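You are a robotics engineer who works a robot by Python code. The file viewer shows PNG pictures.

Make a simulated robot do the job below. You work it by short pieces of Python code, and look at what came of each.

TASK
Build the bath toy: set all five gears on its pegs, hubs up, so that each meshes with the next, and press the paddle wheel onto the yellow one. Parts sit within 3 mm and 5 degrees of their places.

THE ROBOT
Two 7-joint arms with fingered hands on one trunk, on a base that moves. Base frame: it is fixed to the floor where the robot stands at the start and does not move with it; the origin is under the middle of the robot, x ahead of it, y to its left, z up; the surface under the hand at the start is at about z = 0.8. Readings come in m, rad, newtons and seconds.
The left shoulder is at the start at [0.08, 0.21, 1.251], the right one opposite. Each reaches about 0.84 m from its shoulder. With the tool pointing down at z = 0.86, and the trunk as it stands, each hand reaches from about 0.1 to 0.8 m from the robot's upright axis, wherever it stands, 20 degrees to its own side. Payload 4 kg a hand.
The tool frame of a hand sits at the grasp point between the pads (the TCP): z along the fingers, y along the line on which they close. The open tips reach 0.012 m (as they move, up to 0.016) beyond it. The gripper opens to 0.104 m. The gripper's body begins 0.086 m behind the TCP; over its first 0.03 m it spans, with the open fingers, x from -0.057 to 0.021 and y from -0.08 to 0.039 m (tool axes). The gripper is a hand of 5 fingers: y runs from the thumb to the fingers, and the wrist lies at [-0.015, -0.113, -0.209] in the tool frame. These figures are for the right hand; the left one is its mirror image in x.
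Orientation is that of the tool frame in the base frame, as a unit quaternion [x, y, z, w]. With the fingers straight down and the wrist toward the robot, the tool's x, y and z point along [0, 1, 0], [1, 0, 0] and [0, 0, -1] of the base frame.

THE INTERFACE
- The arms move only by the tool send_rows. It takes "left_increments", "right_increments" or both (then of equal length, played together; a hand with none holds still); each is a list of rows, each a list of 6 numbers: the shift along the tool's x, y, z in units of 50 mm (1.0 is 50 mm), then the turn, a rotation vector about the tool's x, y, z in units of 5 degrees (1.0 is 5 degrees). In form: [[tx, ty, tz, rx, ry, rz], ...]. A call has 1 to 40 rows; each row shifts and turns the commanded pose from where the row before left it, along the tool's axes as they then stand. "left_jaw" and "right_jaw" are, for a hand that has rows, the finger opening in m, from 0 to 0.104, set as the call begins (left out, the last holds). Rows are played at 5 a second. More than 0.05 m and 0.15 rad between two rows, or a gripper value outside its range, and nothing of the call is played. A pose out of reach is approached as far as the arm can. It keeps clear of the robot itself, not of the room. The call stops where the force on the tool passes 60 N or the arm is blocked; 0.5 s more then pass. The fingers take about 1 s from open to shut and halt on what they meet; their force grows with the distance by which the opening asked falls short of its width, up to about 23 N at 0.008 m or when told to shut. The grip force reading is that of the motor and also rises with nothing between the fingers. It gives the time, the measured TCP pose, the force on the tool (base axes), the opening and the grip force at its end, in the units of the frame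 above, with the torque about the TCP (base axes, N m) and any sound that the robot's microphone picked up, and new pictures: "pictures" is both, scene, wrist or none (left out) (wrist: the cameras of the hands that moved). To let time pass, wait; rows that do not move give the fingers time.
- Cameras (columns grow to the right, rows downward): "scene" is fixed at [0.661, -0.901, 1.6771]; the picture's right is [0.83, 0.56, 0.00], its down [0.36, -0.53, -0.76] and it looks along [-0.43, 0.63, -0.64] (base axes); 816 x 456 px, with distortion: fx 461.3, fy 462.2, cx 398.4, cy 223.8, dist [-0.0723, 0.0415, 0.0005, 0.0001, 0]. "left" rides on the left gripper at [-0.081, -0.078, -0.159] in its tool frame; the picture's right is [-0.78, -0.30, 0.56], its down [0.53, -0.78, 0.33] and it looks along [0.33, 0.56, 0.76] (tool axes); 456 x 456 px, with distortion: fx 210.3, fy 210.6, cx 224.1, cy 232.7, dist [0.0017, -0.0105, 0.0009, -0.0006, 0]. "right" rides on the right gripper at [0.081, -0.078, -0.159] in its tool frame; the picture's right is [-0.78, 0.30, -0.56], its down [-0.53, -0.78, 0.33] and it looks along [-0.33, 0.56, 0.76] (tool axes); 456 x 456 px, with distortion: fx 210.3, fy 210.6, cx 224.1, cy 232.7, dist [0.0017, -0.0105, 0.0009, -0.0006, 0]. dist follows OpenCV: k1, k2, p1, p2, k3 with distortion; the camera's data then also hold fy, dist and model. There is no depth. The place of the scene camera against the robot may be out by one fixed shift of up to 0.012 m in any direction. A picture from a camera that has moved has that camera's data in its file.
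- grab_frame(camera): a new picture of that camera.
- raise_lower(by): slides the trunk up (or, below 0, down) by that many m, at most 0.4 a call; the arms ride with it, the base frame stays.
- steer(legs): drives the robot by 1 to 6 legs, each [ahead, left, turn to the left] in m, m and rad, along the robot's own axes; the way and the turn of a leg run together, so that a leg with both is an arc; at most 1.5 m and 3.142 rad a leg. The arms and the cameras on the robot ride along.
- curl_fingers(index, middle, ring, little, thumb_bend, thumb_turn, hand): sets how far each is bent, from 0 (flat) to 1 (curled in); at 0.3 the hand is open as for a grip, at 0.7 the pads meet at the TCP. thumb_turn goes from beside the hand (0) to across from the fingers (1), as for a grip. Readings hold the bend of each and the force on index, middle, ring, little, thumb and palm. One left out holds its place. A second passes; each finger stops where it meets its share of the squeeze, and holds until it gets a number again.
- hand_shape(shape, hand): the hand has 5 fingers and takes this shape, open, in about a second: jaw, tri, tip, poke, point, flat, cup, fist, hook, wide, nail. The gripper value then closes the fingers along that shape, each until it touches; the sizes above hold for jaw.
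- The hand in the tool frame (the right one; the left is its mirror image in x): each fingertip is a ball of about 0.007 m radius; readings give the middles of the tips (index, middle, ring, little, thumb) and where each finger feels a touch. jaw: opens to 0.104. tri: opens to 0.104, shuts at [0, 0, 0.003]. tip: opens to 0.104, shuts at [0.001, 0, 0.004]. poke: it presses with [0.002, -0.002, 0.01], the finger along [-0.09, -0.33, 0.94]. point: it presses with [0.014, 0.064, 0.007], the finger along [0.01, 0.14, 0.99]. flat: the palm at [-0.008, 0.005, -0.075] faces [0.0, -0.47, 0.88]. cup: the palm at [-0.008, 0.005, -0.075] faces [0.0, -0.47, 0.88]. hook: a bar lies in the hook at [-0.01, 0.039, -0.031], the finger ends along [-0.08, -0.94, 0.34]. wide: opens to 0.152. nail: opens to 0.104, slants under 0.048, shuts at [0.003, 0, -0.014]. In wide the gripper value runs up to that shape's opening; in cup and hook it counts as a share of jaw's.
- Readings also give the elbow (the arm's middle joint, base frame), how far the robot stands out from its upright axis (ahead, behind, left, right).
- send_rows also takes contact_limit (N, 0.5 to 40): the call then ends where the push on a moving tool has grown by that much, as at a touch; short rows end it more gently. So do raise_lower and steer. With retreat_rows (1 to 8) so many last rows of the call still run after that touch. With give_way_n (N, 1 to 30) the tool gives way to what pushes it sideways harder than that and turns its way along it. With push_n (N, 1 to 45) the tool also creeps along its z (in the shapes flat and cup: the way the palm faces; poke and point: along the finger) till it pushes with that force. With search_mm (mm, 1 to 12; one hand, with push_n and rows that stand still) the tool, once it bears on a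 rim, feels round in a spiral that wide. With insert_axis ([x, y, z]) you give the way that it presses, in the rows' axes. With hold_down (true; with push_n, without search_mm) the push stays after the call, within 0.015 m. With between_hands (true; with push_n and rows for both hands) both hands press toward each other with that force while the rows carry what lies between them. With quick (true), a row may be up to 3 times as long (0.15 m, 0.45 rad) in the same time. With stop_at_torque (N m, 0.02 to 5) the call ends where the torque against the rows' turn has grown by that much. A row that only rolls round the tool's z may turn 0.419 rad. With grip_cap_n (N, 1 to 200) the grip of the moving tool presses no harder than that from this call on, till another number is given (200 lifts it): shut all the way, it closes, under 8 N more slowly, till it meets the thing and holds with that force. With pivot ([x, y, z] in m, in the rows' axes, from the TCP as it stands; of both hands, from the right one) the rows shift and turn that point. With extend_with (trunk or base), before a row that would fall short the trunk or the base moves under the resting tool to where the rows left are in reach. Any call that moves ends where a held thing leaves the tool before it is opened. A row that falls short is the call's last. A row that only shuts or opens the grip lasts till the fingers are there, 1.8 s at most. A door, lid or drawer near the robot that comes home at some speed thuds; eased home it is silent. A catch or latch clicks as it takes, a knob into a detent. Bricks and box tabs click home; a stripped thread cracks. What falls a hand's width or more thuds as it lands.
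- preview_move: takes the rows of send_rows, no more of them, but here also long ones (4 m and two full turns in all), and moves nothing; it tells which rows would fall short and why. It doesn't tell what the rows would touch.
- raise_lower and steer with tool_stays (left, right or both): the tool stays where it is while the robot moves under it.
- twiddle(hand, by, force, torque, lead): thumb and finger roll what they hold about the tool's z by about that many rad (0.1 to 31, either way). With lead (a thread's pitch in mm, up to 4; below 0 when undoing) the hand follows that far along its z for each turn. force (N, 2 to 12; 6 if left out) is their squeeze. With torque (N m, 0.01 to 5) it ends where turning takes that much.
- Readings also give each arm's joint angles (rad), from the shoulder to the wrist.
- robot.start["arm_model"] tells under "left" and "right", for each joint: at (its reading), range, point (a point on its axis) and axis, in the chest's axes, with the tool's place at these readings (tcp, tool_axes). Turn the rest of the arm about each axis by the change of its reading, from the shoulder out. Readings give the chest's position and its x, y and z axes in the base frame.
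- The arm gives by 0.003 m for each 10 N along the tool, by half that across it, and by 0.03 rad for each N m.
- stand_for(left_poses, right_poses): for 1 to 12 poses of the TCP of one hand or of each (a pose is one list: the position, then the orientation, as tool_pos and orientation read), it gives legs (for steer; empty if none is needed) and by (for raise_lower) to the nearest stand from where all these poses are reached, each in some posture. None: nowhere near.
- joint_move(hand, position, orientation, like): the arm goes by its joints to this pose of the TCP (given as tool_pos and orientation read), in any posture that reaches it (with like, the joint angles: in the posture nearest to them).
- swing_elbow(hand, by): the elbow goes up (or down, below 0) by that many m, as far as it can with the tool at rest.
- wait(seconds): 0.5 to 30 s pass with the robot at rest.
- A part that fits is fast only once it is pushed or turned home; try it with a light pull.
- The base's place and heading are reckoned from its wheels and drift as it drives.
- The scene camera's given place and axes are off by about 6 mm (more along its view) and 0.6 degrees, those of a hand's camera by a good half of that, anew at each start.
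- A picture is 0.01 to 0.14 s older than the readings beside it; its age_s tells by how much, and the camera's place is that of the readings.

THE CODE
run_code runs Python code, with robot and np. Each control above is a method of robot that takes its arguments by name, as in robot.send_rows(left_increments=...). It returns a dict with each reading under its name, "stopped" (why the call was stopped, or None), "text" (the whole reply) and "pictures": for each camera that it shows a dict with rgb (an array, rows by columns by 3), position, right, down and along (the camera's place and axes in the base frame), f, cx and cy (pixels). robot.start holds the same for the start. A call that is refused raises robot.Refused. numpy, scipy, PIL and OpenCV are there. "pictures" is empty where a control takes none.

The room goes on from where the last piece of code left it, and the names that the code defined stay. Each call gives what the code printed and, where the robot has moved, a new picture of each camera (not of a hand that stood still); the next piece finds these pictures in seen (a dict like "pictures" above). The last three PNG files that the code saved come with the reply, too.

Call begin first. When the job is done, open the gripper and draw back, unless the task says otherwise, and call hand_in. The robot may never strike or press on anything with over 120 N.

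Request:
begin()

```text
The code runs in /workdir/runs/start0.
time: 0.0
left_tool_pos: [0.4504, 0.2082, 1.0482]
left_orientation: [0.708, 0.707, -0.001, -0.001]
left_ft_force: [-0.4, 0.1, 0.5]
left_ft_torque: [0.0, -0.03, -0.02]
left_grip_width: 0.1039
left_finger_force: 0.0
left_shape: jaw
left_bend: [0.3, 0.3, 0.3, 0.3, 0.3, 0.97]
left_finger forces: [0.0, 0.1, 0.0, 0.1, 0.0, 0.0]
left_fingertips: [[-0.0058, 0.0587, 0.0032], [0.0112, 0.0586, 0.0034], [0.0283, 0.0595, -0.0004], [0.0433, 0.0567, -0.019], [-0.0001, -0.0586, 0.0023]]
left_joint angles: [0.232, 0.541, -0.208, 2.136, 0.129, -2.014, 0.079]
left_elbow: [0.2134, 0.2461, 0.9829]
right_tool_pos: [0.5249, -0.102, 1.1081]
right_orientation: [0.707, 0.708, -0.001, 0.0]
right_ft_force: [0.6, 0.4, 0.0]
right_ft_torque: [0.0, 0.01, 0.0]
right_grip_width: 0.1035
right_finger_force: 0.0
right_shape: jaw
right_bend: [0.3, 0.3, 0.3, 0.3, 0.3, 0.97]
right_finger forces: [0.0, 0.0, 0.0, 0.1, 0.1, 0.0]
right_fingertips: [[0.0059, 0.0582, 0.0033], [-0.0116, 0.0592, 0.0044], [-0.028, 0.0593, 0.0005], [-0.0429, 0.0571, -0.0195], [0.0006, -0.0586, 0.0019]]
right_joint angles: [-0.628, 0.946, 0.456, 1.775, -0.534, -1.918, -0.152]
right_elbow: [0.2635, -0.0645, 1.0632]
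trunk travel left (down, up): [-0.626, 0.214]
robot x, y, heading: [-0.0014, -0.0038, -0.002]
stands out: [0.601, 0.27, 0.296, 0.299]
chest position: [0.004, 0.0002, 1.2503]
chest axes: [[1.0, 0.0, -0.0025], [0.0, 1.0, -0.0006], [0.0025, 0.0006, 1.0]]
at 0 s; pictures: scene, right, left
```

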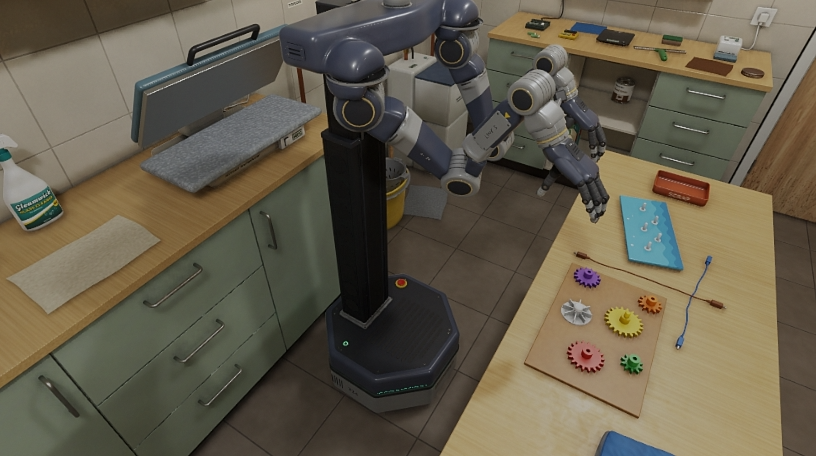

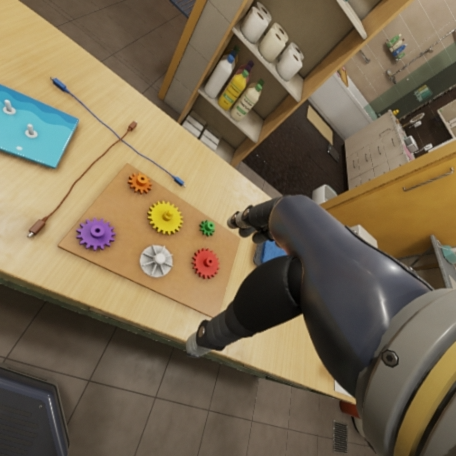

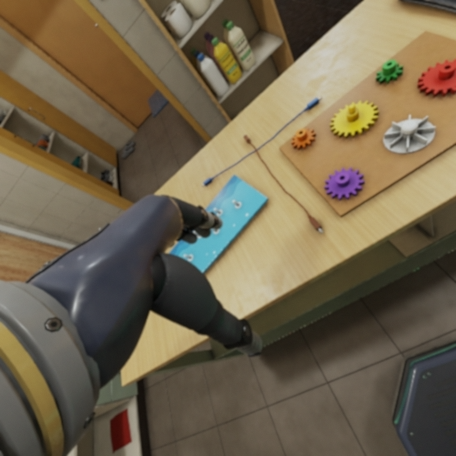

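```python
import numpy as np, cv2
from PIL import Image
from scipy.spatial.transform import Rotation as R
print(robot.start.keys())
for k,p in robot.start['pictures'].items():
    print(k,{a:b for a,b in p.items() if a!='rgb'})
print(robot.start['arm_model'])
def crop(rgb,x0,y0,x1,y1,s,name):
    im=Image.fromarray(np.asarray(rgb).astype(np.uint8)).crop((x0,y0,x1,y1)).resize((int((x1-x0)*s),int((y1-y0)*s)),Image.BICUBIC); im.save(name)
P=robot.start['pictures']
crop(P['scene']['rgb'],510,160,750,430,4,'a.png')
```

```text
dict_keys(['stopped', 'text', 'time', 'left_tool_pos', 'left_orientation', 'left_ft_force', 'left_ft_torque', 'left_grip_width', 'left_finger_force', 'left_shape', 'left_bend', 'left_finger forces', 'left_fingertips', 'left_joint angles', 'left_elbow', 'right_tool_pos', 'right_orientation', 'right_ft_force', 'right_ft_torque', 'right_grip_width', 'right_finger_force', 'right_shape', 'right_bend', 'right_finger forces', 'right_fingertips', 'right_joint angles', 'right_elbow', 'trunk travel left (down, up)', 'robot x, y, heading', 'stands out', 'chest position', 'chest axes', 'pictures', 'arm_model'])
scene {'position': array([ 0.661 , -0.901 ,  1.6771]), 'right': array([0.8288, 0.5595, 0.    ]), 'down': array([ 0.3606, -0.5342, -0.7646]), 'along': array([-0.4278,  0.6337, -0.6445]), 'f': 461.3, 'cx': 398.4, 'cy': 223.8, 'fy': 462.2, 'dist': array([-0.0723,  0.0415,  0.0005,  0.0001,  0.    ]), 'model': 'radial', 'age_s': 0.078}
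right {'position': array([ 0.4485, -0.0207,  1.2676]), 'right': array([ 0.2957, -0.7767,  0.5562]), 'down': array([-0.7786, -0.5333, -0.3308]), 'along': array([ 0.5536, -0.3352, -0.7624]), 'f': 210.3, 'cx': 224.1, 'cy': 232.7, 'fy': 210.6, 'dist': array([ 0.0017, -0.0105,  0.0009, -0.0006,  0.    ]), 'model': 'radial', 'age_s': 0.043}
left {'position': array([0.3727, 0.1276, 1.2059]), 'right': array([-0.2965, -0.7773, -0.5549]), 'down': array([-0.7776,  0.5338, -0.3323]), 'along': array([ 0.5545,  0.333 , -0.7627]), 'f': 210.3, 'cx': 224.1, 'cy': 232.7, 'fy': 210.6, 'dist': array([ 0.0017, -0.0105,  0.0009, -0.0006,  0.    ]), 'model': 'radial', 'age_s': 0.014}
{'left': {'at': [0.23283, 0.54158, -0.20839, 2.13611, 0.12985, -2.01394, 0.07767], 'range': [[-1.8675, 1.8675], [-1.15192, 2.16421], [-2.56563, 2.56563], [0.03491, 2.56563], [-2.86234, 2.86234], [-2.00713, 2.00713], [-3.00197, 3.00197]], 'point': [[0.0767, 0.2092, 0.0704], [0.0768, 0.2093, 0.0004], [0.1222, 0.22, -0.0766], [0.2107, 0.2453, -0.2664], [0.237, 0.2365, -0.1723], [0.3304, 0.2221, 0.0085], [0.3728, 0.2221, -0.0473]], 'axis': [[-0.0025, -0.0006, 1.0], [0.2308, -0.973, 0.0], [-0.5038, -0.1195, 0.8555], [0.0536, -0.9928, -0.1071], [-0.4582, 0.0708, -0.886], [-0.0617, -0.9969, -0.0478], [-0.6046, -0.0008, 0.7965]], 'slides': [False, False, False, False, False, False, False], 'tcp': [0.4446, 0.2073, -0.2004], 'tool_axes': [[-0.0001, 1.0, 0.0009], [1.0, 0.0001, 0.0035], [0.0035, 0.0009, -1.0]]}, 'right': {'at': [-0.62902, 0.94649, 0.45588, 1.775, -0.5332, -1.91829, -0.15254], 'range': [[-1.8675, 1.8675], [-1.15192, 2.16421], [-2.56563, 2.56563], [0.03491, 2.56563], [-2.86234, 2.86234], [-2.00713, 2.00713], [-3.00197, 3.00197]], 'point': [[0.0767, -0.2108, 0.0702], [0.0768, -0.2107, 0.0002], [0.136, -0.1677, -0.0523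], [0.2605, -0.0665, -0.1892], [0.2961, -0.0894, -0.1008], [0.405, -0.1187, 0.0692], [0.4474, -0.1187, 0.0134]], 'axis': [[0.0025, 0.0006, -1.0], [0.5883, -0.8086, 0.001], [0.6576, 0.4777, -0.5826], [0.3211, -0.8772, -0.3569], [0.534, -0.1435, 0.8332], [-0.1211, -0.9883, -0.0926], [0.6049, 0.0005, -0.7963]], 'slides': [False, False, False, False, False, False, False], 'tcp': [0.5193, -0.1036, -0.1396], 'tool_axes': [[0.0001, 1.0, 0.0007], [1.0, -0.0001, 0.0039], [0.0039, 0.0007, -1.0]]}}
at 0 s; pictures: a.png
```

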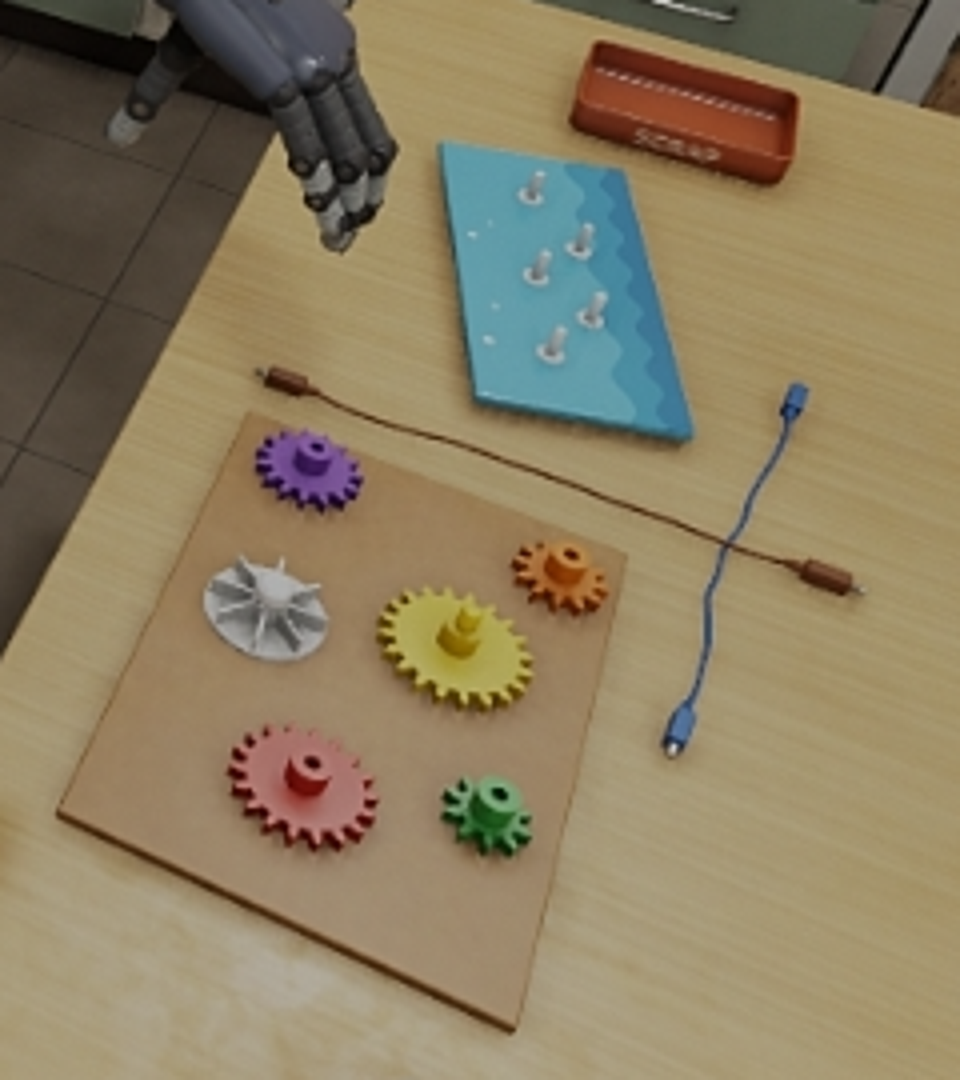

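```python
def Kd(p):
    return np.array([[p['f'],0,p['cx']],[0,p.get('fy',p['f']),p['cy']],[0,0,1.]]), np.array(p.get('dist',np.zeros(5)),float)
def Rc(p):
    M=np.array([p['right'],p['down'],p['along']],float).T
    u,s,vt=np.linalg.svd(M); return u@vt
def ray(p,uv):
    K,d=Kd(p)
    uv=np.array(uv,float).reshape(-1,1,2)
    n=cv2.undistortPointsIter(uv,K,d,None,None,(cv2.TERM_CRITERIA_COUNT|cv2.TERM_CRITERIA_EPS,50,1e-10)).reshape(-1,2)
    v=np.c_[n,np.ones(len(n))]@Rc(p).T
    return v/np.linalg.norm(v,axis=1,keepdims=True)
def onz(p,uv,z):
    v=ray(p,uv); o=np.array(p['position'])
    return o+v*((z-o[2])/v[:,2])[:,None]
def proj(p,X):
    X=np.array(X,float).reshape(-1,3); K,d=Kd(p)
    Xc=(X-np.array(p['position']))@Rc(p)
    return cv2.projectPoints(Xc,np.zeros(3),np.zeros(3),K,d)[0].reshape(-1,2)
def tri(obs):
    A=np.zeros((3,3));b=np.zeros(3)
    for p,uv in obs:
        v=ray(p,uv)[0];M=np.eye(3)-np.outer(v,v);A+=M;b+=M@np.array(p['position'])
    X=np.linalg.solve(A,b)
    return X,[np.round(proj(p,X)[0]-uv,1) for p,uv in obs]
np.set_printoptions(precision=4,suppress=True,linewidth=150)
S=P['scene']
def sc(x,y): return (510+x/4-.5,160+y/4-.5)
for n,a,b,c in [('purple',sc(309,468),(96,234),(344,183)),('orange',sc(561,576),(139,183),(302,139)),('yellow',sc(455,645),(165,217),(354,119)),('red',sc(303,783),(205,263),(441,79)),('green',sc(487,813),(207,228),(389,72)),('wheel',sc(267,609),(156,261),(409,135))]:
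    print(n,tri([(S,a),(P['right'],b),(P['left'],c)]))
for uv in [(531,195),(579,248),(538,276),(591,317),(552,353),(440,143),(625,171),(692,432),(476,397)]:
    print(onz(S,sc(*uv),0.81))
```

```text
purple (array([0.602 , 0.0363, 0.8153]), [array([-3.7,  0.6]), array([-0.2, -1.4]), array([-3.1, -2. ])])
orange (array([0.7612, 0.0349, 0.8113]), [array([-3.6,  1.5]), array([-0.5, -1.5]), array([-1.9, -1.7])])
yellow (array([ 0.7177, -0.0581,  0.8143]), [array([-4.2,  1.1]), array([-0.4, -0.8]), array([-3.3, -2.2])])
red (array([ 0.6721, -0.1968,  0.8117]), [array([-3.5,  0.5]), array([-1. , -2.2]), array([ 0.1, -2.5])])
green (array([ 0.7614, -0.1647,  0.8144]), [array([-4.3,  1. ]), array([-0.6, -1.6]), array([-1.7, -2.2])])
wheel (array([ 0.6144, -0.0901,  0.8129]), [array([-4.3,  0.4]), array([-0.3, -1.7]), array([-3.2, -2.2])])
[[0.669  0.4358 0.81  ]]
[[0.7135 0.3888 0.81  ]]
[[0.6942 0.3371 0.81  ]]
[[0.7363 0.3114 0.81  ]]
[[0.7204 0.2555 0.81  ]]
[[0.5924 0.4648 0.81  ]]
[[0.7255 0.5112 0.81  ]]
[[0.8168 0.2272 0.81  ]]
[[0.6856 0.1796 0.81  ]]
at 0 s; pictures: none, as the robot has not moved
```

```python
print(onz(S,[(443,455),(525,300),(606,152),(773,195),(782,455)],0.8))
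print(onz(S,[(458,345),(430,400),(385,410),(331,380),(400,272)],0.0))
crop(S['rgb'],300,140,660,456,3,'a.png')
last=dict(robot.start)
def upd(r):
    global last
    last.update(r); return r
def pose(h):
    return np.array(last[h+'_tool_pos'],float), R.from_quat(last[h+'_orientation'])
def rows_between(p0,R0,p1,R1,step=0.03,rstep=0.12,nmin=1):
    dr=(R0.inv()*R1).as_rotvec()
    n=int(max(nmin,np.ceil(np.linalg.norm(p1-p0)/step),np.ceil(np.linalg.norm(dr)/rstep)))
    rows=[];Rk=R0
    for i in range(n):
        t=Rk.inv().apply((p1-p0)/n)
        rows.append([float(v) for v in list(t/0.05)+list(dr/n/np.radians(5))])
        Rk=Rk*R.from_rotvec(dr/n)
    return rows
def show(h):
    p,q=pose(h)
    print(h,'t',last['time'],'p',p,'z',q.apply([0,0,1]),'y',q.apply([0,1,0]),'F',last[h+'_ft_force'],'w',last[h+'_grip_width'],'ff',last[h+'_finger_force'],'stopped',last['stopped'])
Rdown=R.from_matrix(np.array([[0,1,0],[1,0,0],[0,0,-1.]]).T)
def Rz(deg): return R.from_euler('z',deg,degrees=True)
def move(h,p1=None,R1=None,step=0.03,rstep=0.12,nmin=1,pics='none',jaw=None,quiet=False,**kw):
    p0,R0=pose(h)
    p1=p0 if p1 is None else np.array(p1,float); R1=R0 if R1 is None else R1
    rows=rows_between(p0,R0,p1,R1,step,rstep,nmin)
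    while rows:
        a={h+'_increments':rows[:40]};rows=rows[40:]
        if jaw is not None:a[h+'_jaw']=jaw
        r=upd(robot.send_rows(pictures=pics if not rows else 'none',**a,**kw))
        if r['stopped']:break
    if not quiet: show(h)
    return r
def prev(h,p1,R1):
    p0,R0=pose(h)
    r=robot.preview_move(**{h+'_increments':rows_between(p0,R0,np.array(p1,float),R1,0.04,0.14)})
    print(r['text'])
print(robot.stand_for(right_poses=[list(p)+list(Rdown.as_quat()) for p in [(0.67,-0.2,0.82),(0.76,-0.16,0.82),(0.67,0.44,0.82),(0.74,0.31,0.82)]]))
```

```text
[[ 0.5225 -0.5468  0.8   ]
 [ 0.503  -0.1055  0.8   ]
 [ 0.4833  0.7289  0.8   ]
 [ 1.019   0.7743  0.8   ]
 [ 1.0567 -0.1931  0.8   ]]
[[ 0.2149  0.22    0.    ]
 [ 0.2471 -0.0671  0.    ]
 [ 0.1251 -0.1994  0.    ]
 [-0.1303 -0.2171  0.    ]
 [-0.2358  0.4418 -0.    ]]
{'stopped': None, 'text': 'legs: [[0.15, 0.225, 0.0], [0.0, 0.0, 0.262]]\nby: -0.1', 'legs': [[0.15, 0.225, 0.0], [0.0, 0.0, 0.262]], 'by': -0.1, 'pictures': {}}
at 0 s; pictures: scene, a.png
```

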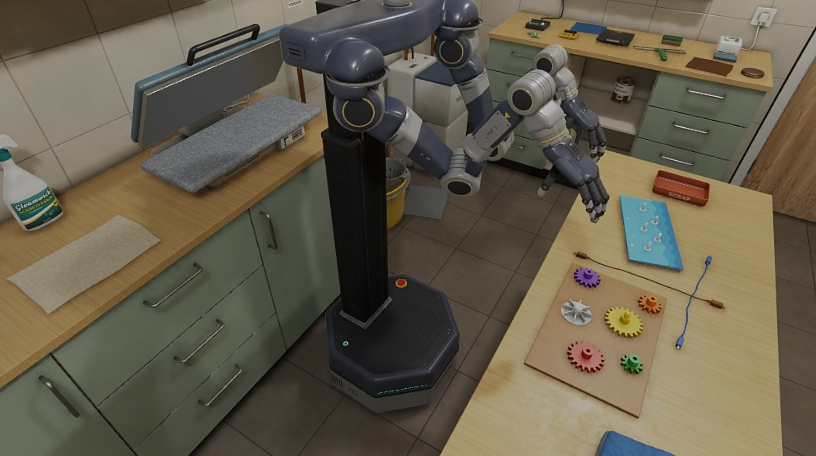

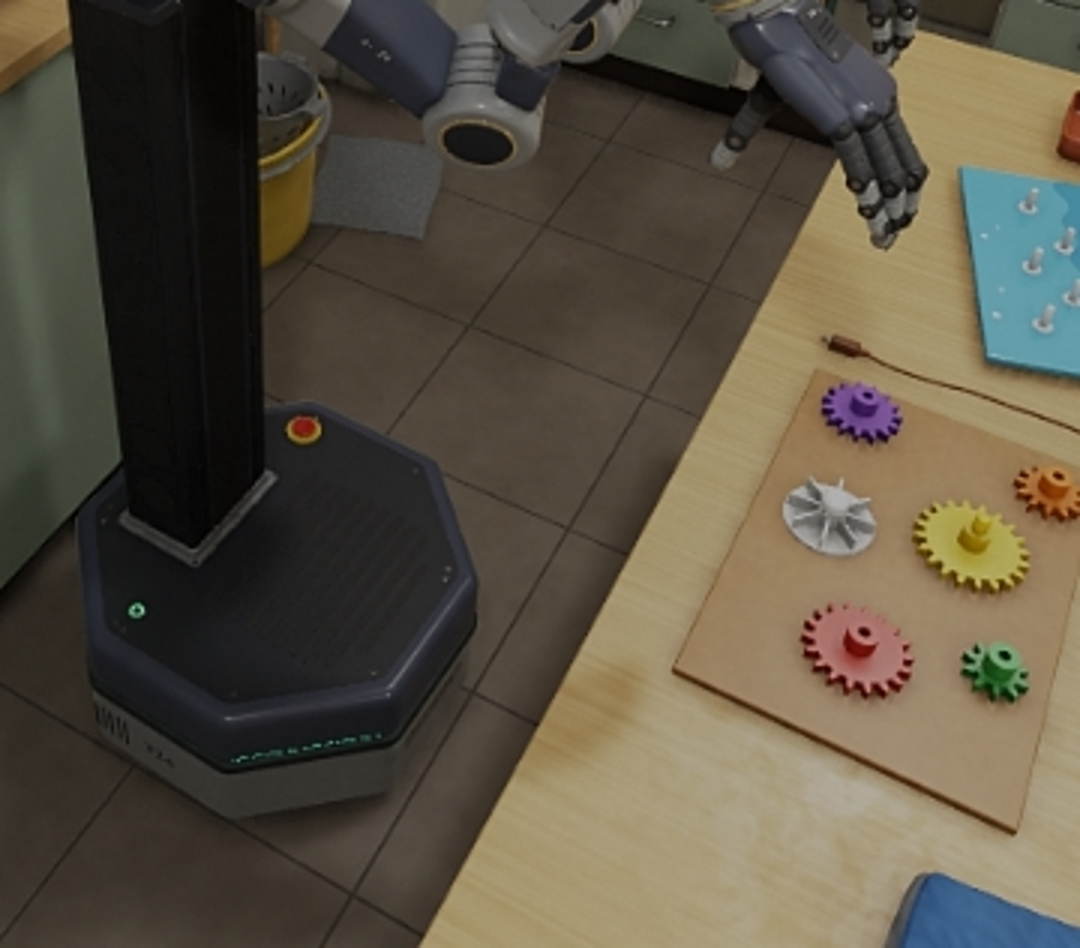

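```python
r=upd(robot.steer(legs=[[0.14,0.24,0]]))
print(r['text'])
for p in [(0.67,-0.2,0.82),(0.76,-0.16,0.82),(0.67,0.44,0.83),(0.74,0.31,0.83)]:
    prev('right',p,Rdown)
```

```text
time: 2.4
left_tool_pos: [0.5952, 0.4456, 1.0475]
left_orientation: [0.708, 0.706, -0.001, 0.0]
left_ft_force: [-0.2, 0.8, -0.2]
left_ft_torque: [0.02, -0.01, -0.01]
left_grip_width: 0.1039
left_finger_force: 0.0
left_shape: jaw
left_bend: [0.3, 0.3, 0.3, 0.3, 0.3, 0.97]
left_finger forces: [0.0, 0.0, 0.0, 0.0, 0.1, 0.1]
left_fingertips: [[-0.0058, 0.0587, 0.0032], [0.0112, 0.0586, 0.0034], [0.0283, 0.0595, -0.0004], [0.0433, 0.0567, -0.019], [-0.0001, -0.0586, 0.0023]]
left_joint angles: [0.232, 0.545, -0.208, 2.133, 0.131, -2.016, 0.079]
left_elbow: [0.3548, 0.4803, 0.9838]
right_tool_pos: [0.6687, 0.1343, 1.1073]
right_orientation: [0.708, 0.706, -0.002, -0.001]
right_ft_force: [0.8, -0.1, 0.7]
right_ft_torque: [-0.02, 0.03, -0.03]
right_grip_width: 0.1035
right_finger_force: 0.0
right_shape: jaw
right_bend: [0.3, 0.3, 0.3, 0.3, 0.3, 0.97]
right_finger forces: [0.0, 0.0, 0.0, 0.0, 0.0, 0.0]
right_fingertips: [[0.0059, 0.0582, 0.0033], [-0.0116, 0.0592, 0.0044], [-0.028, 0.0593, 0.0005], [-0.0429, 0.0571, -0.0195], [0.0006, -0.0586, 0.0019]]
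right_joint angles: [-0.628, 0.948, 0.456, 1.772, -0.534, -1.918, -0.152]
right_elbow: [0.4046, 0.1714, 1.0616]
trunk travel left (down, up): [-0.626, 0.214]
robot x, y, heading: [0.1433, 0.2379, -0.003]
stands out: [0.602, 0.27, 0.297, 0.298]
chest position: [0.1452, 0.239, 1.2501]
chest axes: [[1.0, -0.0045, -0.0032], [0.0045, 1.0, -0.0015], [0.0032, 0.0015, 1.0]]
every row is in reach
right fingertips at the last pose, as now bent (base frame): [[0.725, -0.194, 0.818], [0.726, -0.211, 0.817], [0.726, -0.228, 0.821], [0.724, -0.244, 0.84], [0.608, -0.2, 0.819]]
every row is in reach
right fingertips at the last pose, as now bent (base frame): [[0.815, -0.155, 0.819], [0.816, -0.172, 0.818], [0.816, -0.189, 0.822], [0.814, -0.204, 0.841], [0.698, -0.16, 0.819]]
right hand would fall short: row 11 (row 11: the arm would meet the other arm; short by 0.038 m and 0.0 rad; the last pose is in reach with the trunk moved by 0.05 m; with extend_with the robot looks for a place from which the rows are in reach)
right fingertips at the last pose, as now bent (base frame): [[0.726, 0.445, 0.829], [0.727, 0.428, 0.828], [0.727, 0.411, 0.832], [0.725, 0.396, 0.851], [0.609, 0.439, 0.829]]
every row is in reach
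right fingertips at the last pose, as now bent (base frame): [[0.796, 0.315, 0.829], [0.797, 0.298, 0.828], [0.797, 0.281, 0.832], [0.795, 0.266, 0.851], [0.679, 0.309, 0.829]]
at 2 s; pictures: scene, right, left
```

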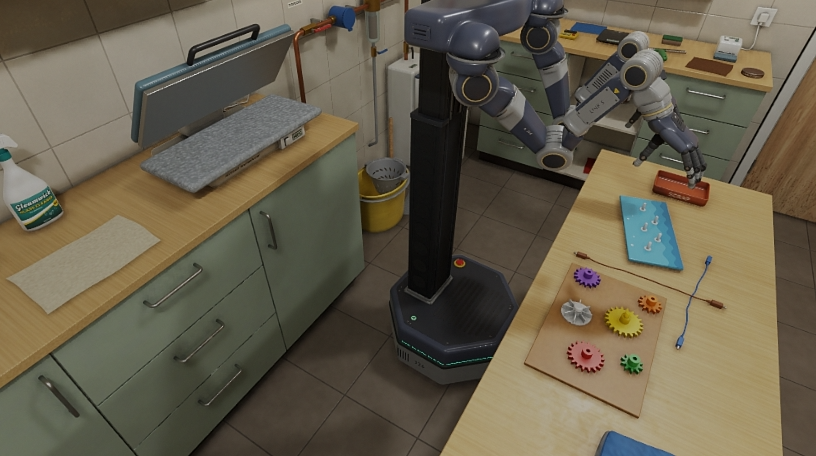

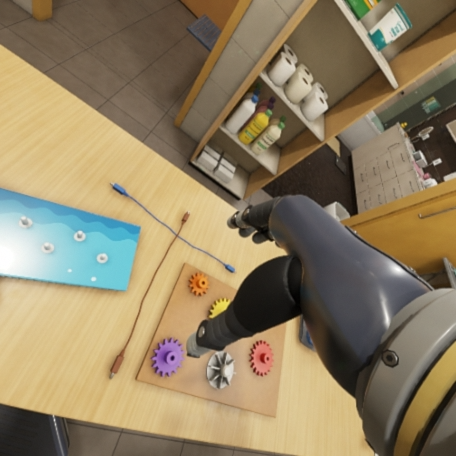

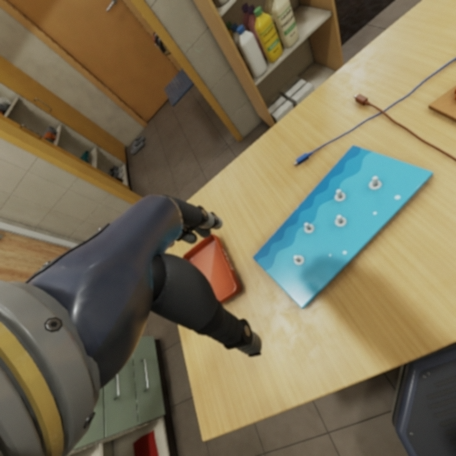

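```python
move('left',(0.52,0.68,1.08))
r=upd(robot.hand_shape(shape='tri',hand='right')); print(r['right_fingertips'],r['right_bend'])
views=[]
def snap(h,tag=''):
    r=robot.grab_frame(camera=h)
    p=dict(r['pictures'][h]); p['tag']=tag; p['hand']=h
    if h!='scene':
        p['tcp'],p['R']=pose(h)
    views.append(p); return p
move('right',(0.70,0.26,0.93),Rdown)
upd(robot.wait(seconds=0.5))
v=snap('right','board')
print({a:b for a,b in v.items() if a!='rgb'})
crop(v['rgb'],0,0,456,456,2,'a.png')
```

```text
left t 5.4 p [0.5152 0.6791 1.0798] z [-0.0014 -0.0014 -1.    ] y [ 1.     -0.0057 -0.0014] F [0.4, -0.7, -0.6] w 0.1039 ff 0.1 stopped None
[[0.009, 0.0581, 0.0026], [-0.0092, 0.0591, 0.0038], [-0.0253, -0.0079, -0.0511], [-0.0367, -0.0081, -0.0555], [0.0003, -0.0599, 0.0023]] [0.31, 0.3, 0.92, 0.92, 0.3, 0.97]
right t 9.2 p [0.6995 0.2585 0.9273] z [-0.0014 -0.0014 -1.    ] y [ 1.     -0.0014 -0.0014] F [-0.3, 0.0, 0.8] w 0.1018 ff 0.1 stopped None
{'position': array([0.6215, 0.3404, 1.0864]), 'right': array([ 0.3006, -0.7734,  0.5581]), 'down': array([-0.7761, -0.5386, -0.3281]), 'along': array([ 0.5543, -0.3346, -0.7621]), 'f': 210.3, 'cx': 224.1, 'cy': 232.7, 'fy': 210.6, 'dist': array([ 0.0017, -0.0105,  0.0009, -0.0006,  0.    ]), 'model': 'radial', 'age_s': 0.038, 'tag': 'board', 'hand': 'right', 'tcp': array([0.6999, 0.2589, 0.9277]), 'R': Rotation.from_matrix(array([[-0.0028,  1.    , -0.0014],
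                            [ 1.    ,  0.0028, -0.0014],
                            [-0.0014, -0.0014, -1.    ]]))}
at 10 s; pictures: scene, right, left, a.png
```

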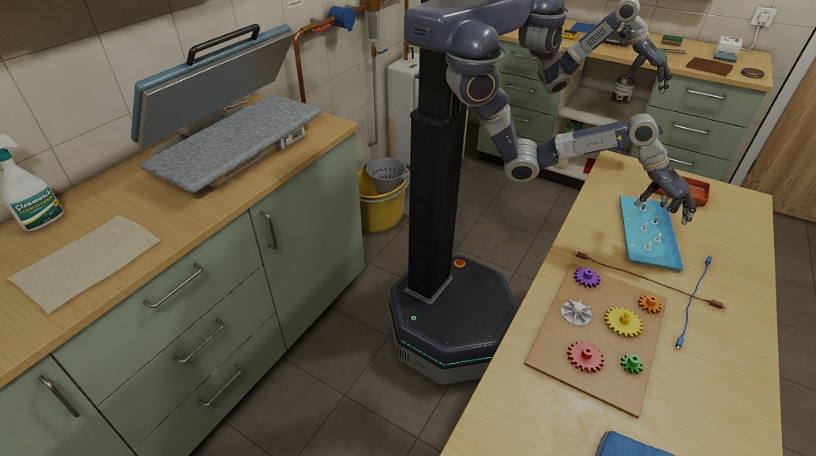

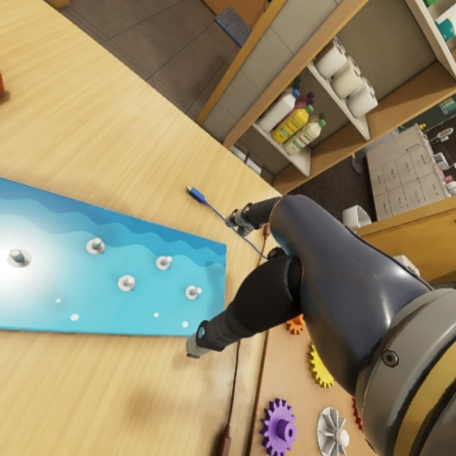

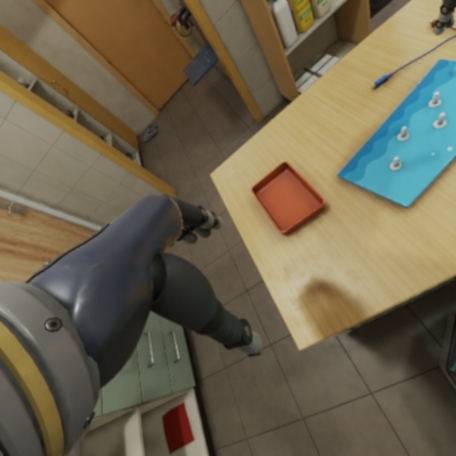

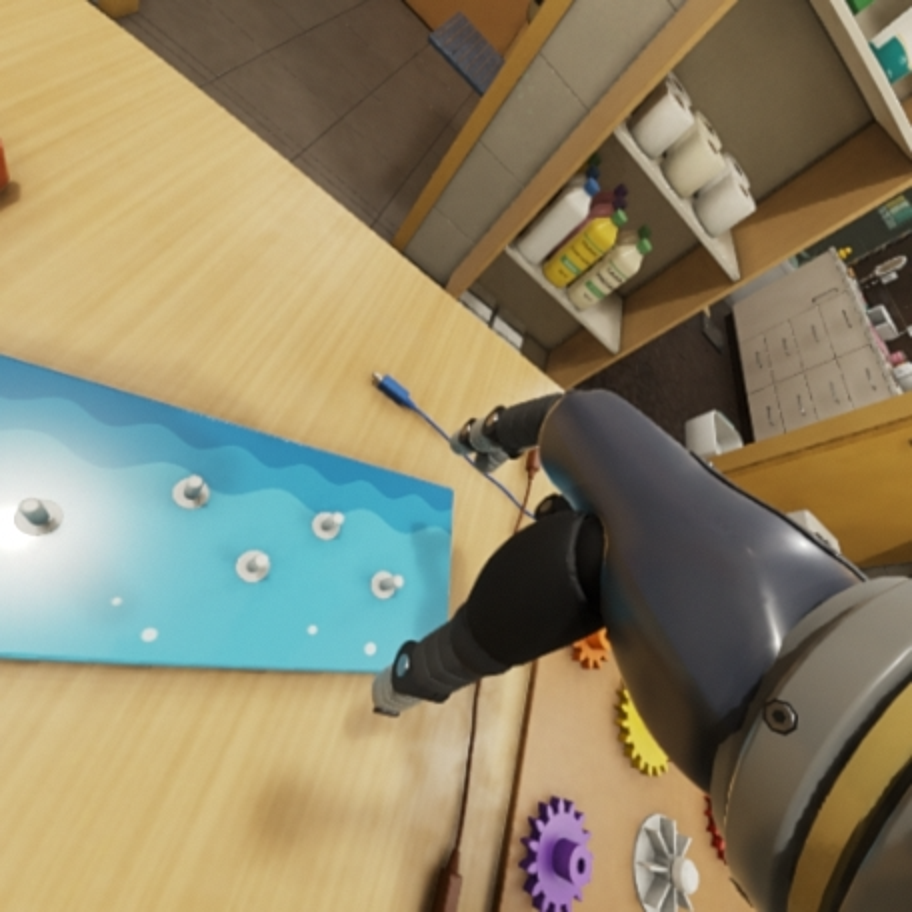

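```python
def ortho(p,cx,cy,z,w=0.3,h=0.3,res=0.0004):
    # picture: up = +x, left = +y
    nu,nv=int(w/res),int(h/res)
    u,v=np.meshgrid(np.arange(nu),np.arange(nv))
    X=np.c_[(cx-(v-(nv-1)/2)*res).ravel(),(cy-(u-(nu-1)/2)*res).ravel(),np.full(u.size,z)]
    uv=fproj(p,X).reshape(nv,nu,2).astype(np.float32)
    return cv2.remap(np.asarray(p['rgb']).astype(np.uint8),uv[...,0],uv[...,1],cv2.INTER_CUBIC)
def fproj(p,X):
    K,d=Kd(p); Xc=(np.asarray(X,float).reshape(-1,3)-np.array(p['position']))@Rc(p)
    x=Xc[:,0]/Xc[:,2];y=Xc[:,1]/Xc[:,2];r2=x*x+y*y
    k=1+d[0]*r2+d[1]*r2*r2
    xd=x*k+2*d[2]*x*y+d[3]*(r2+2*x*x); yd=y*k+d[2]*(r2+2*y*y)+2*d[3]*x*y
    o=np.c_[K[0,0]*xd+K[0,2],K[1,1]*yd+K[1,2]]
    o[(Xc[:,2]<0.01)|(r2>4)]=-100
    return o
def grid(ims,n,name):
    H=max(i.shape[0] for i in ims);W=max(i.shape[1] for i in ims)
    m=(len(ims)+n-1)//n
    G=np.zeros((m*H,n*W,3),np.uint8)
    for k,i in enumerate(ims): G[k//n*H:k//n*H+i.shape[0],k%n*W:k%n*W+i.shape[1]]=i
    Image.fromarray(G).save(name)
def look(h,p,Rr,tag=''):
    move(h,p,Rr,quiet=True); 
    if last['stopped']: print('STOP',last['stopped'])
    upd(robot.wait(seconds=0.6)); show(h)
    return snap(h,tag)
look('right',(0.66,0.25,0.89),Rdown,'board')
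look('right',(0.76,0.24,0.89),Rdown,'board')
look('right',(0.74,0.33,0.90),Rz(40)*Rdown,'board')
look('right',(0.68,0.42,0.91),Rz(75)*Rdown,'board')
look('right',(0.72,0.25,0.98),Rz(30)*Rdown,'board')
grid([v['rgb'] for v in views],3,'a.png')
grid([ortho(v,0.70,0.34,0.812,0.32,0.22,0.0006) for v in views],2,'b.png')
```

```text
right t 11.2 p [0.6597 0.2497 0.8894] z [ 0.0028  0.0028 -1.    ] y [ 1.     -0.0042  0.0028] F [0.8, 0.2, -0.2] w 0.1018 ff 0.1 stopped None
right t 13.1 p [0.7596 0.2415 0.8931] z [ 0.  0. -1.] y [1.     0.0028 0.    ] F [0.3, 0.9, -0.5] w 0.1018 ff 0.2 stopped None
right t 15.4 p [0.7398 0.329  0.8995] z [-0.0008 -0.0018 -1.    ] y [ 0.7649  0.6441 -0.0018] F [0.2, -0.4, -0.5] w 0.1018 ff 0.0 stopped None
right t 17.8 p [0.6811 0.4198 0.9107] z [-0.0003 -0.002  -1.    ] y [ 0.2618  0.9651 -0.002 ] F [-0.3, -0.7, 1.3] w 0.1018 ff 0.1 stopped None
right t 20.2 p [0.7198 0.2488 0.98  ] z [ 0.001   0.0017 -1.    ] y [0.8647 0.5023 0.0017] F [-0.2, -0.2, -0.9] w 0.1018 ff 0.0 stopped None
at 20 s; pictures: scene, right, a.png, b.png
```

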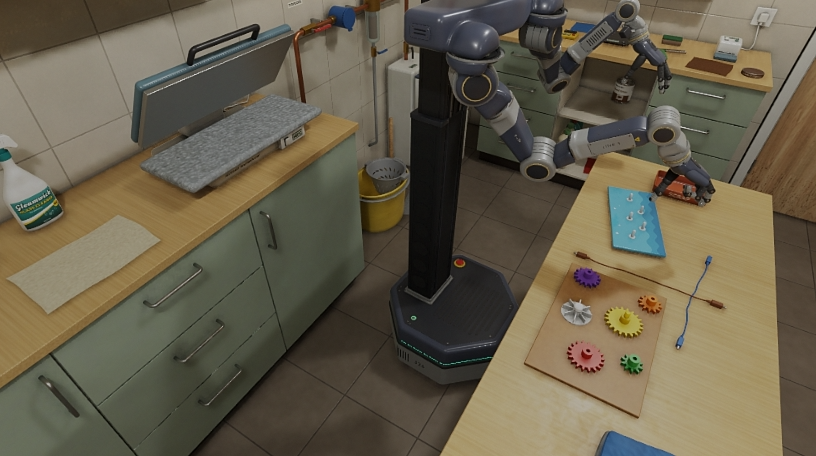

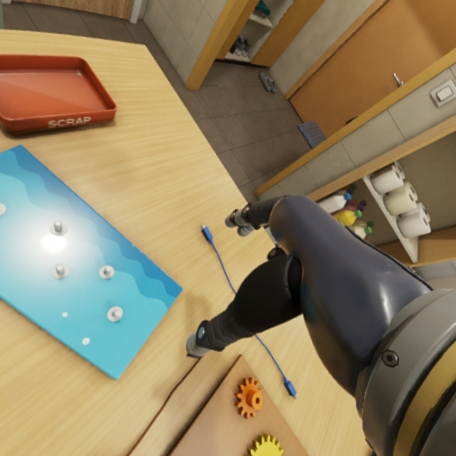

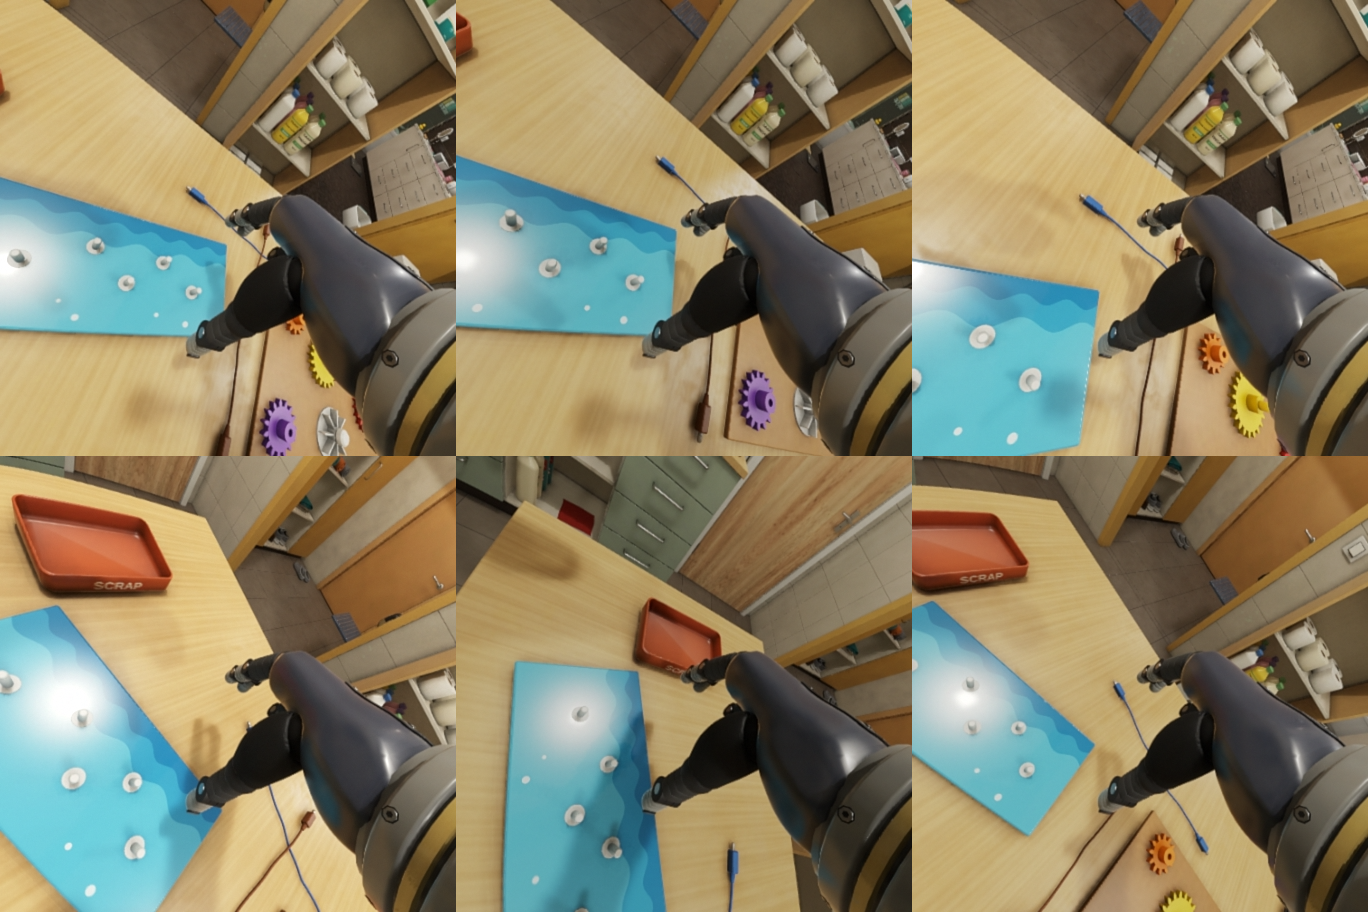

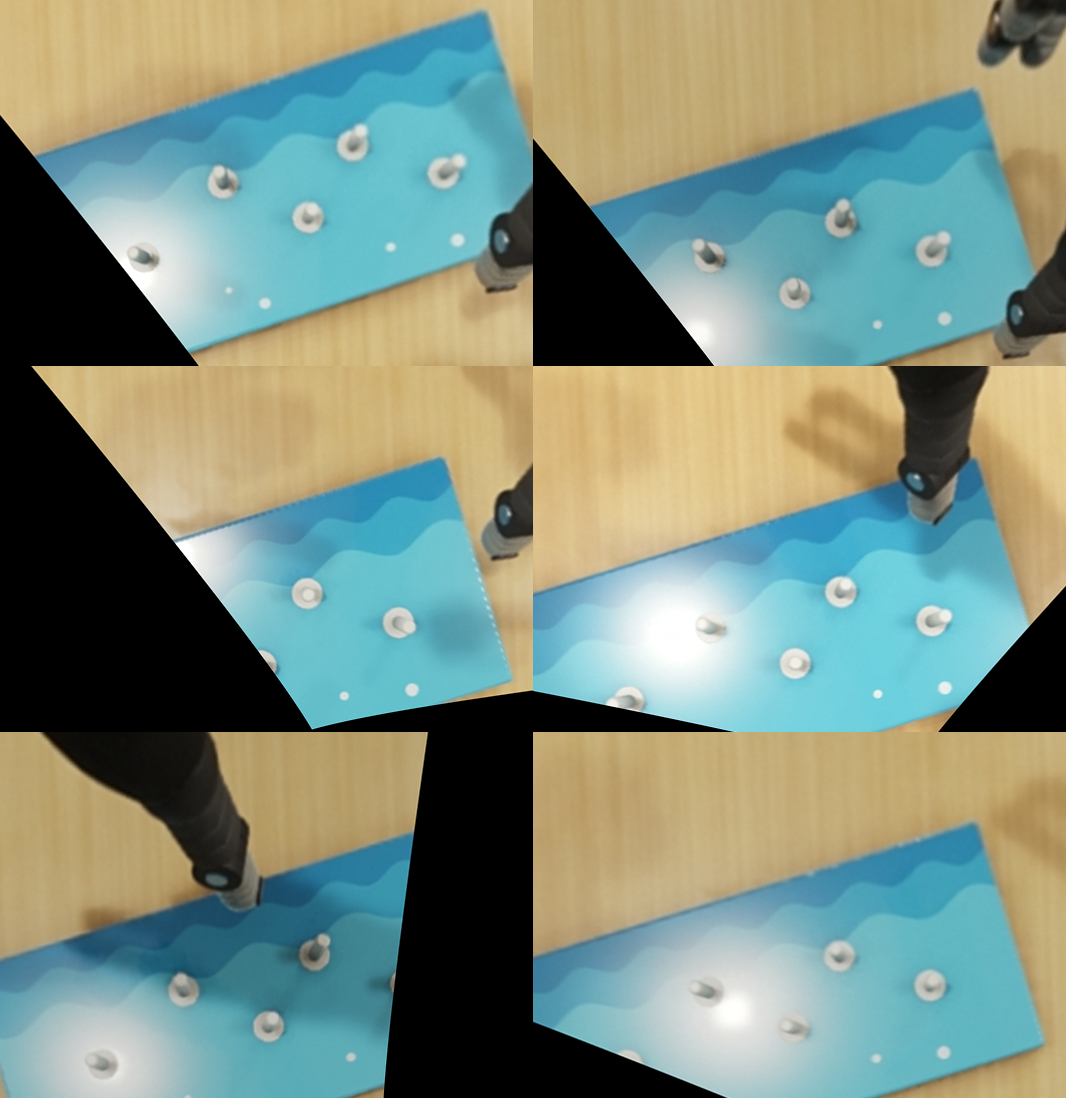

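```python
log=[]
def upd(r):
    global last
    last.update(r); log.append({k:v for k,v in r.items() if k!='pictures'})
    for l in r.get('text','').split('\n'):
        if 'sound' in l.lower() or 'heard' in l.lower(): print('>>',l)
    return r
n0=len(views)
look('right',(0.72,-0.04,0.95),Rdown,'mat')
look('right',(0.78,-0.10,0.90),Rdown,'mat')
look('right',(0.76,-0.24,0.90),Rdown,'mat')
look('right',(0.66,-0.13,0.90),Rdown,'mat')
look('right',(0.74,-0.10,0.93),Rz(40)*Rdown,'mat')
look('right',(0.70,-0.20,0.96),Rz(-30)*Rdown,'mat')
grid([v['rgb'] for v in views[n0:]],3,'a.png')
grid([ortho(v,0.68,-0.08,0.812,0.34,0.26,0.0006) for v in views[n0:]],2,'b.png')
```

```text
right t 23.3 p [ 0.7206 -0.0387  0.9496] z [-0.0028  0.     -1.    ] y [ 1.      0.     -0.0028] F [0.1, 0.1, 0.2] w 0.1018 ff 0.1 stopped None
right t 25.6 p [ 0.7796 -0.0997  0.898 ] z [-0.0057  0.0028 -1.    ] y [ 1.      0.     -0.0057] F [0.4, -0.7, -0.2] w 0.1018 ff 0.0 stopped None
right t 27.8 p [ 0.7589 -0.2416  0.8994] z [ 0.0071 -0.0014 -1.    ] y [1.     0.0028 0.0071] F [1.3, 1.0, -0.1] w 0.1018 ff 0.1 stopped None
right t 29.9 p [ 0.6604 -0.1268  0.9025] z [-0.0014 -0.0042 -1.    ] y [ 1.     -0.     -0.0014] F [0.0, 0.2, -0.3] w 0.1018 ff 0.0 stopped None
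right t 32.3 p [ 0.7411 -0.1007  0.9306] z [-0.001   0.0027 -1.    ] y [0.7678 0.6407 0.001 ] F [-0.3, 0.3, -0.2] w 0.1018 ff 0.1 stopped None
right t 35.4 p [ 0.6989 -0.2015  0.9596] z [-0.0037  0.0025 -1.    ] y [ 0.8674 -0.4976 -0.0045] F [0.5, -0.3, 0.0] w 0.1018 ff 0.0 stopped None
at 35 s; pictures: scene, right, a.png, b.png
```

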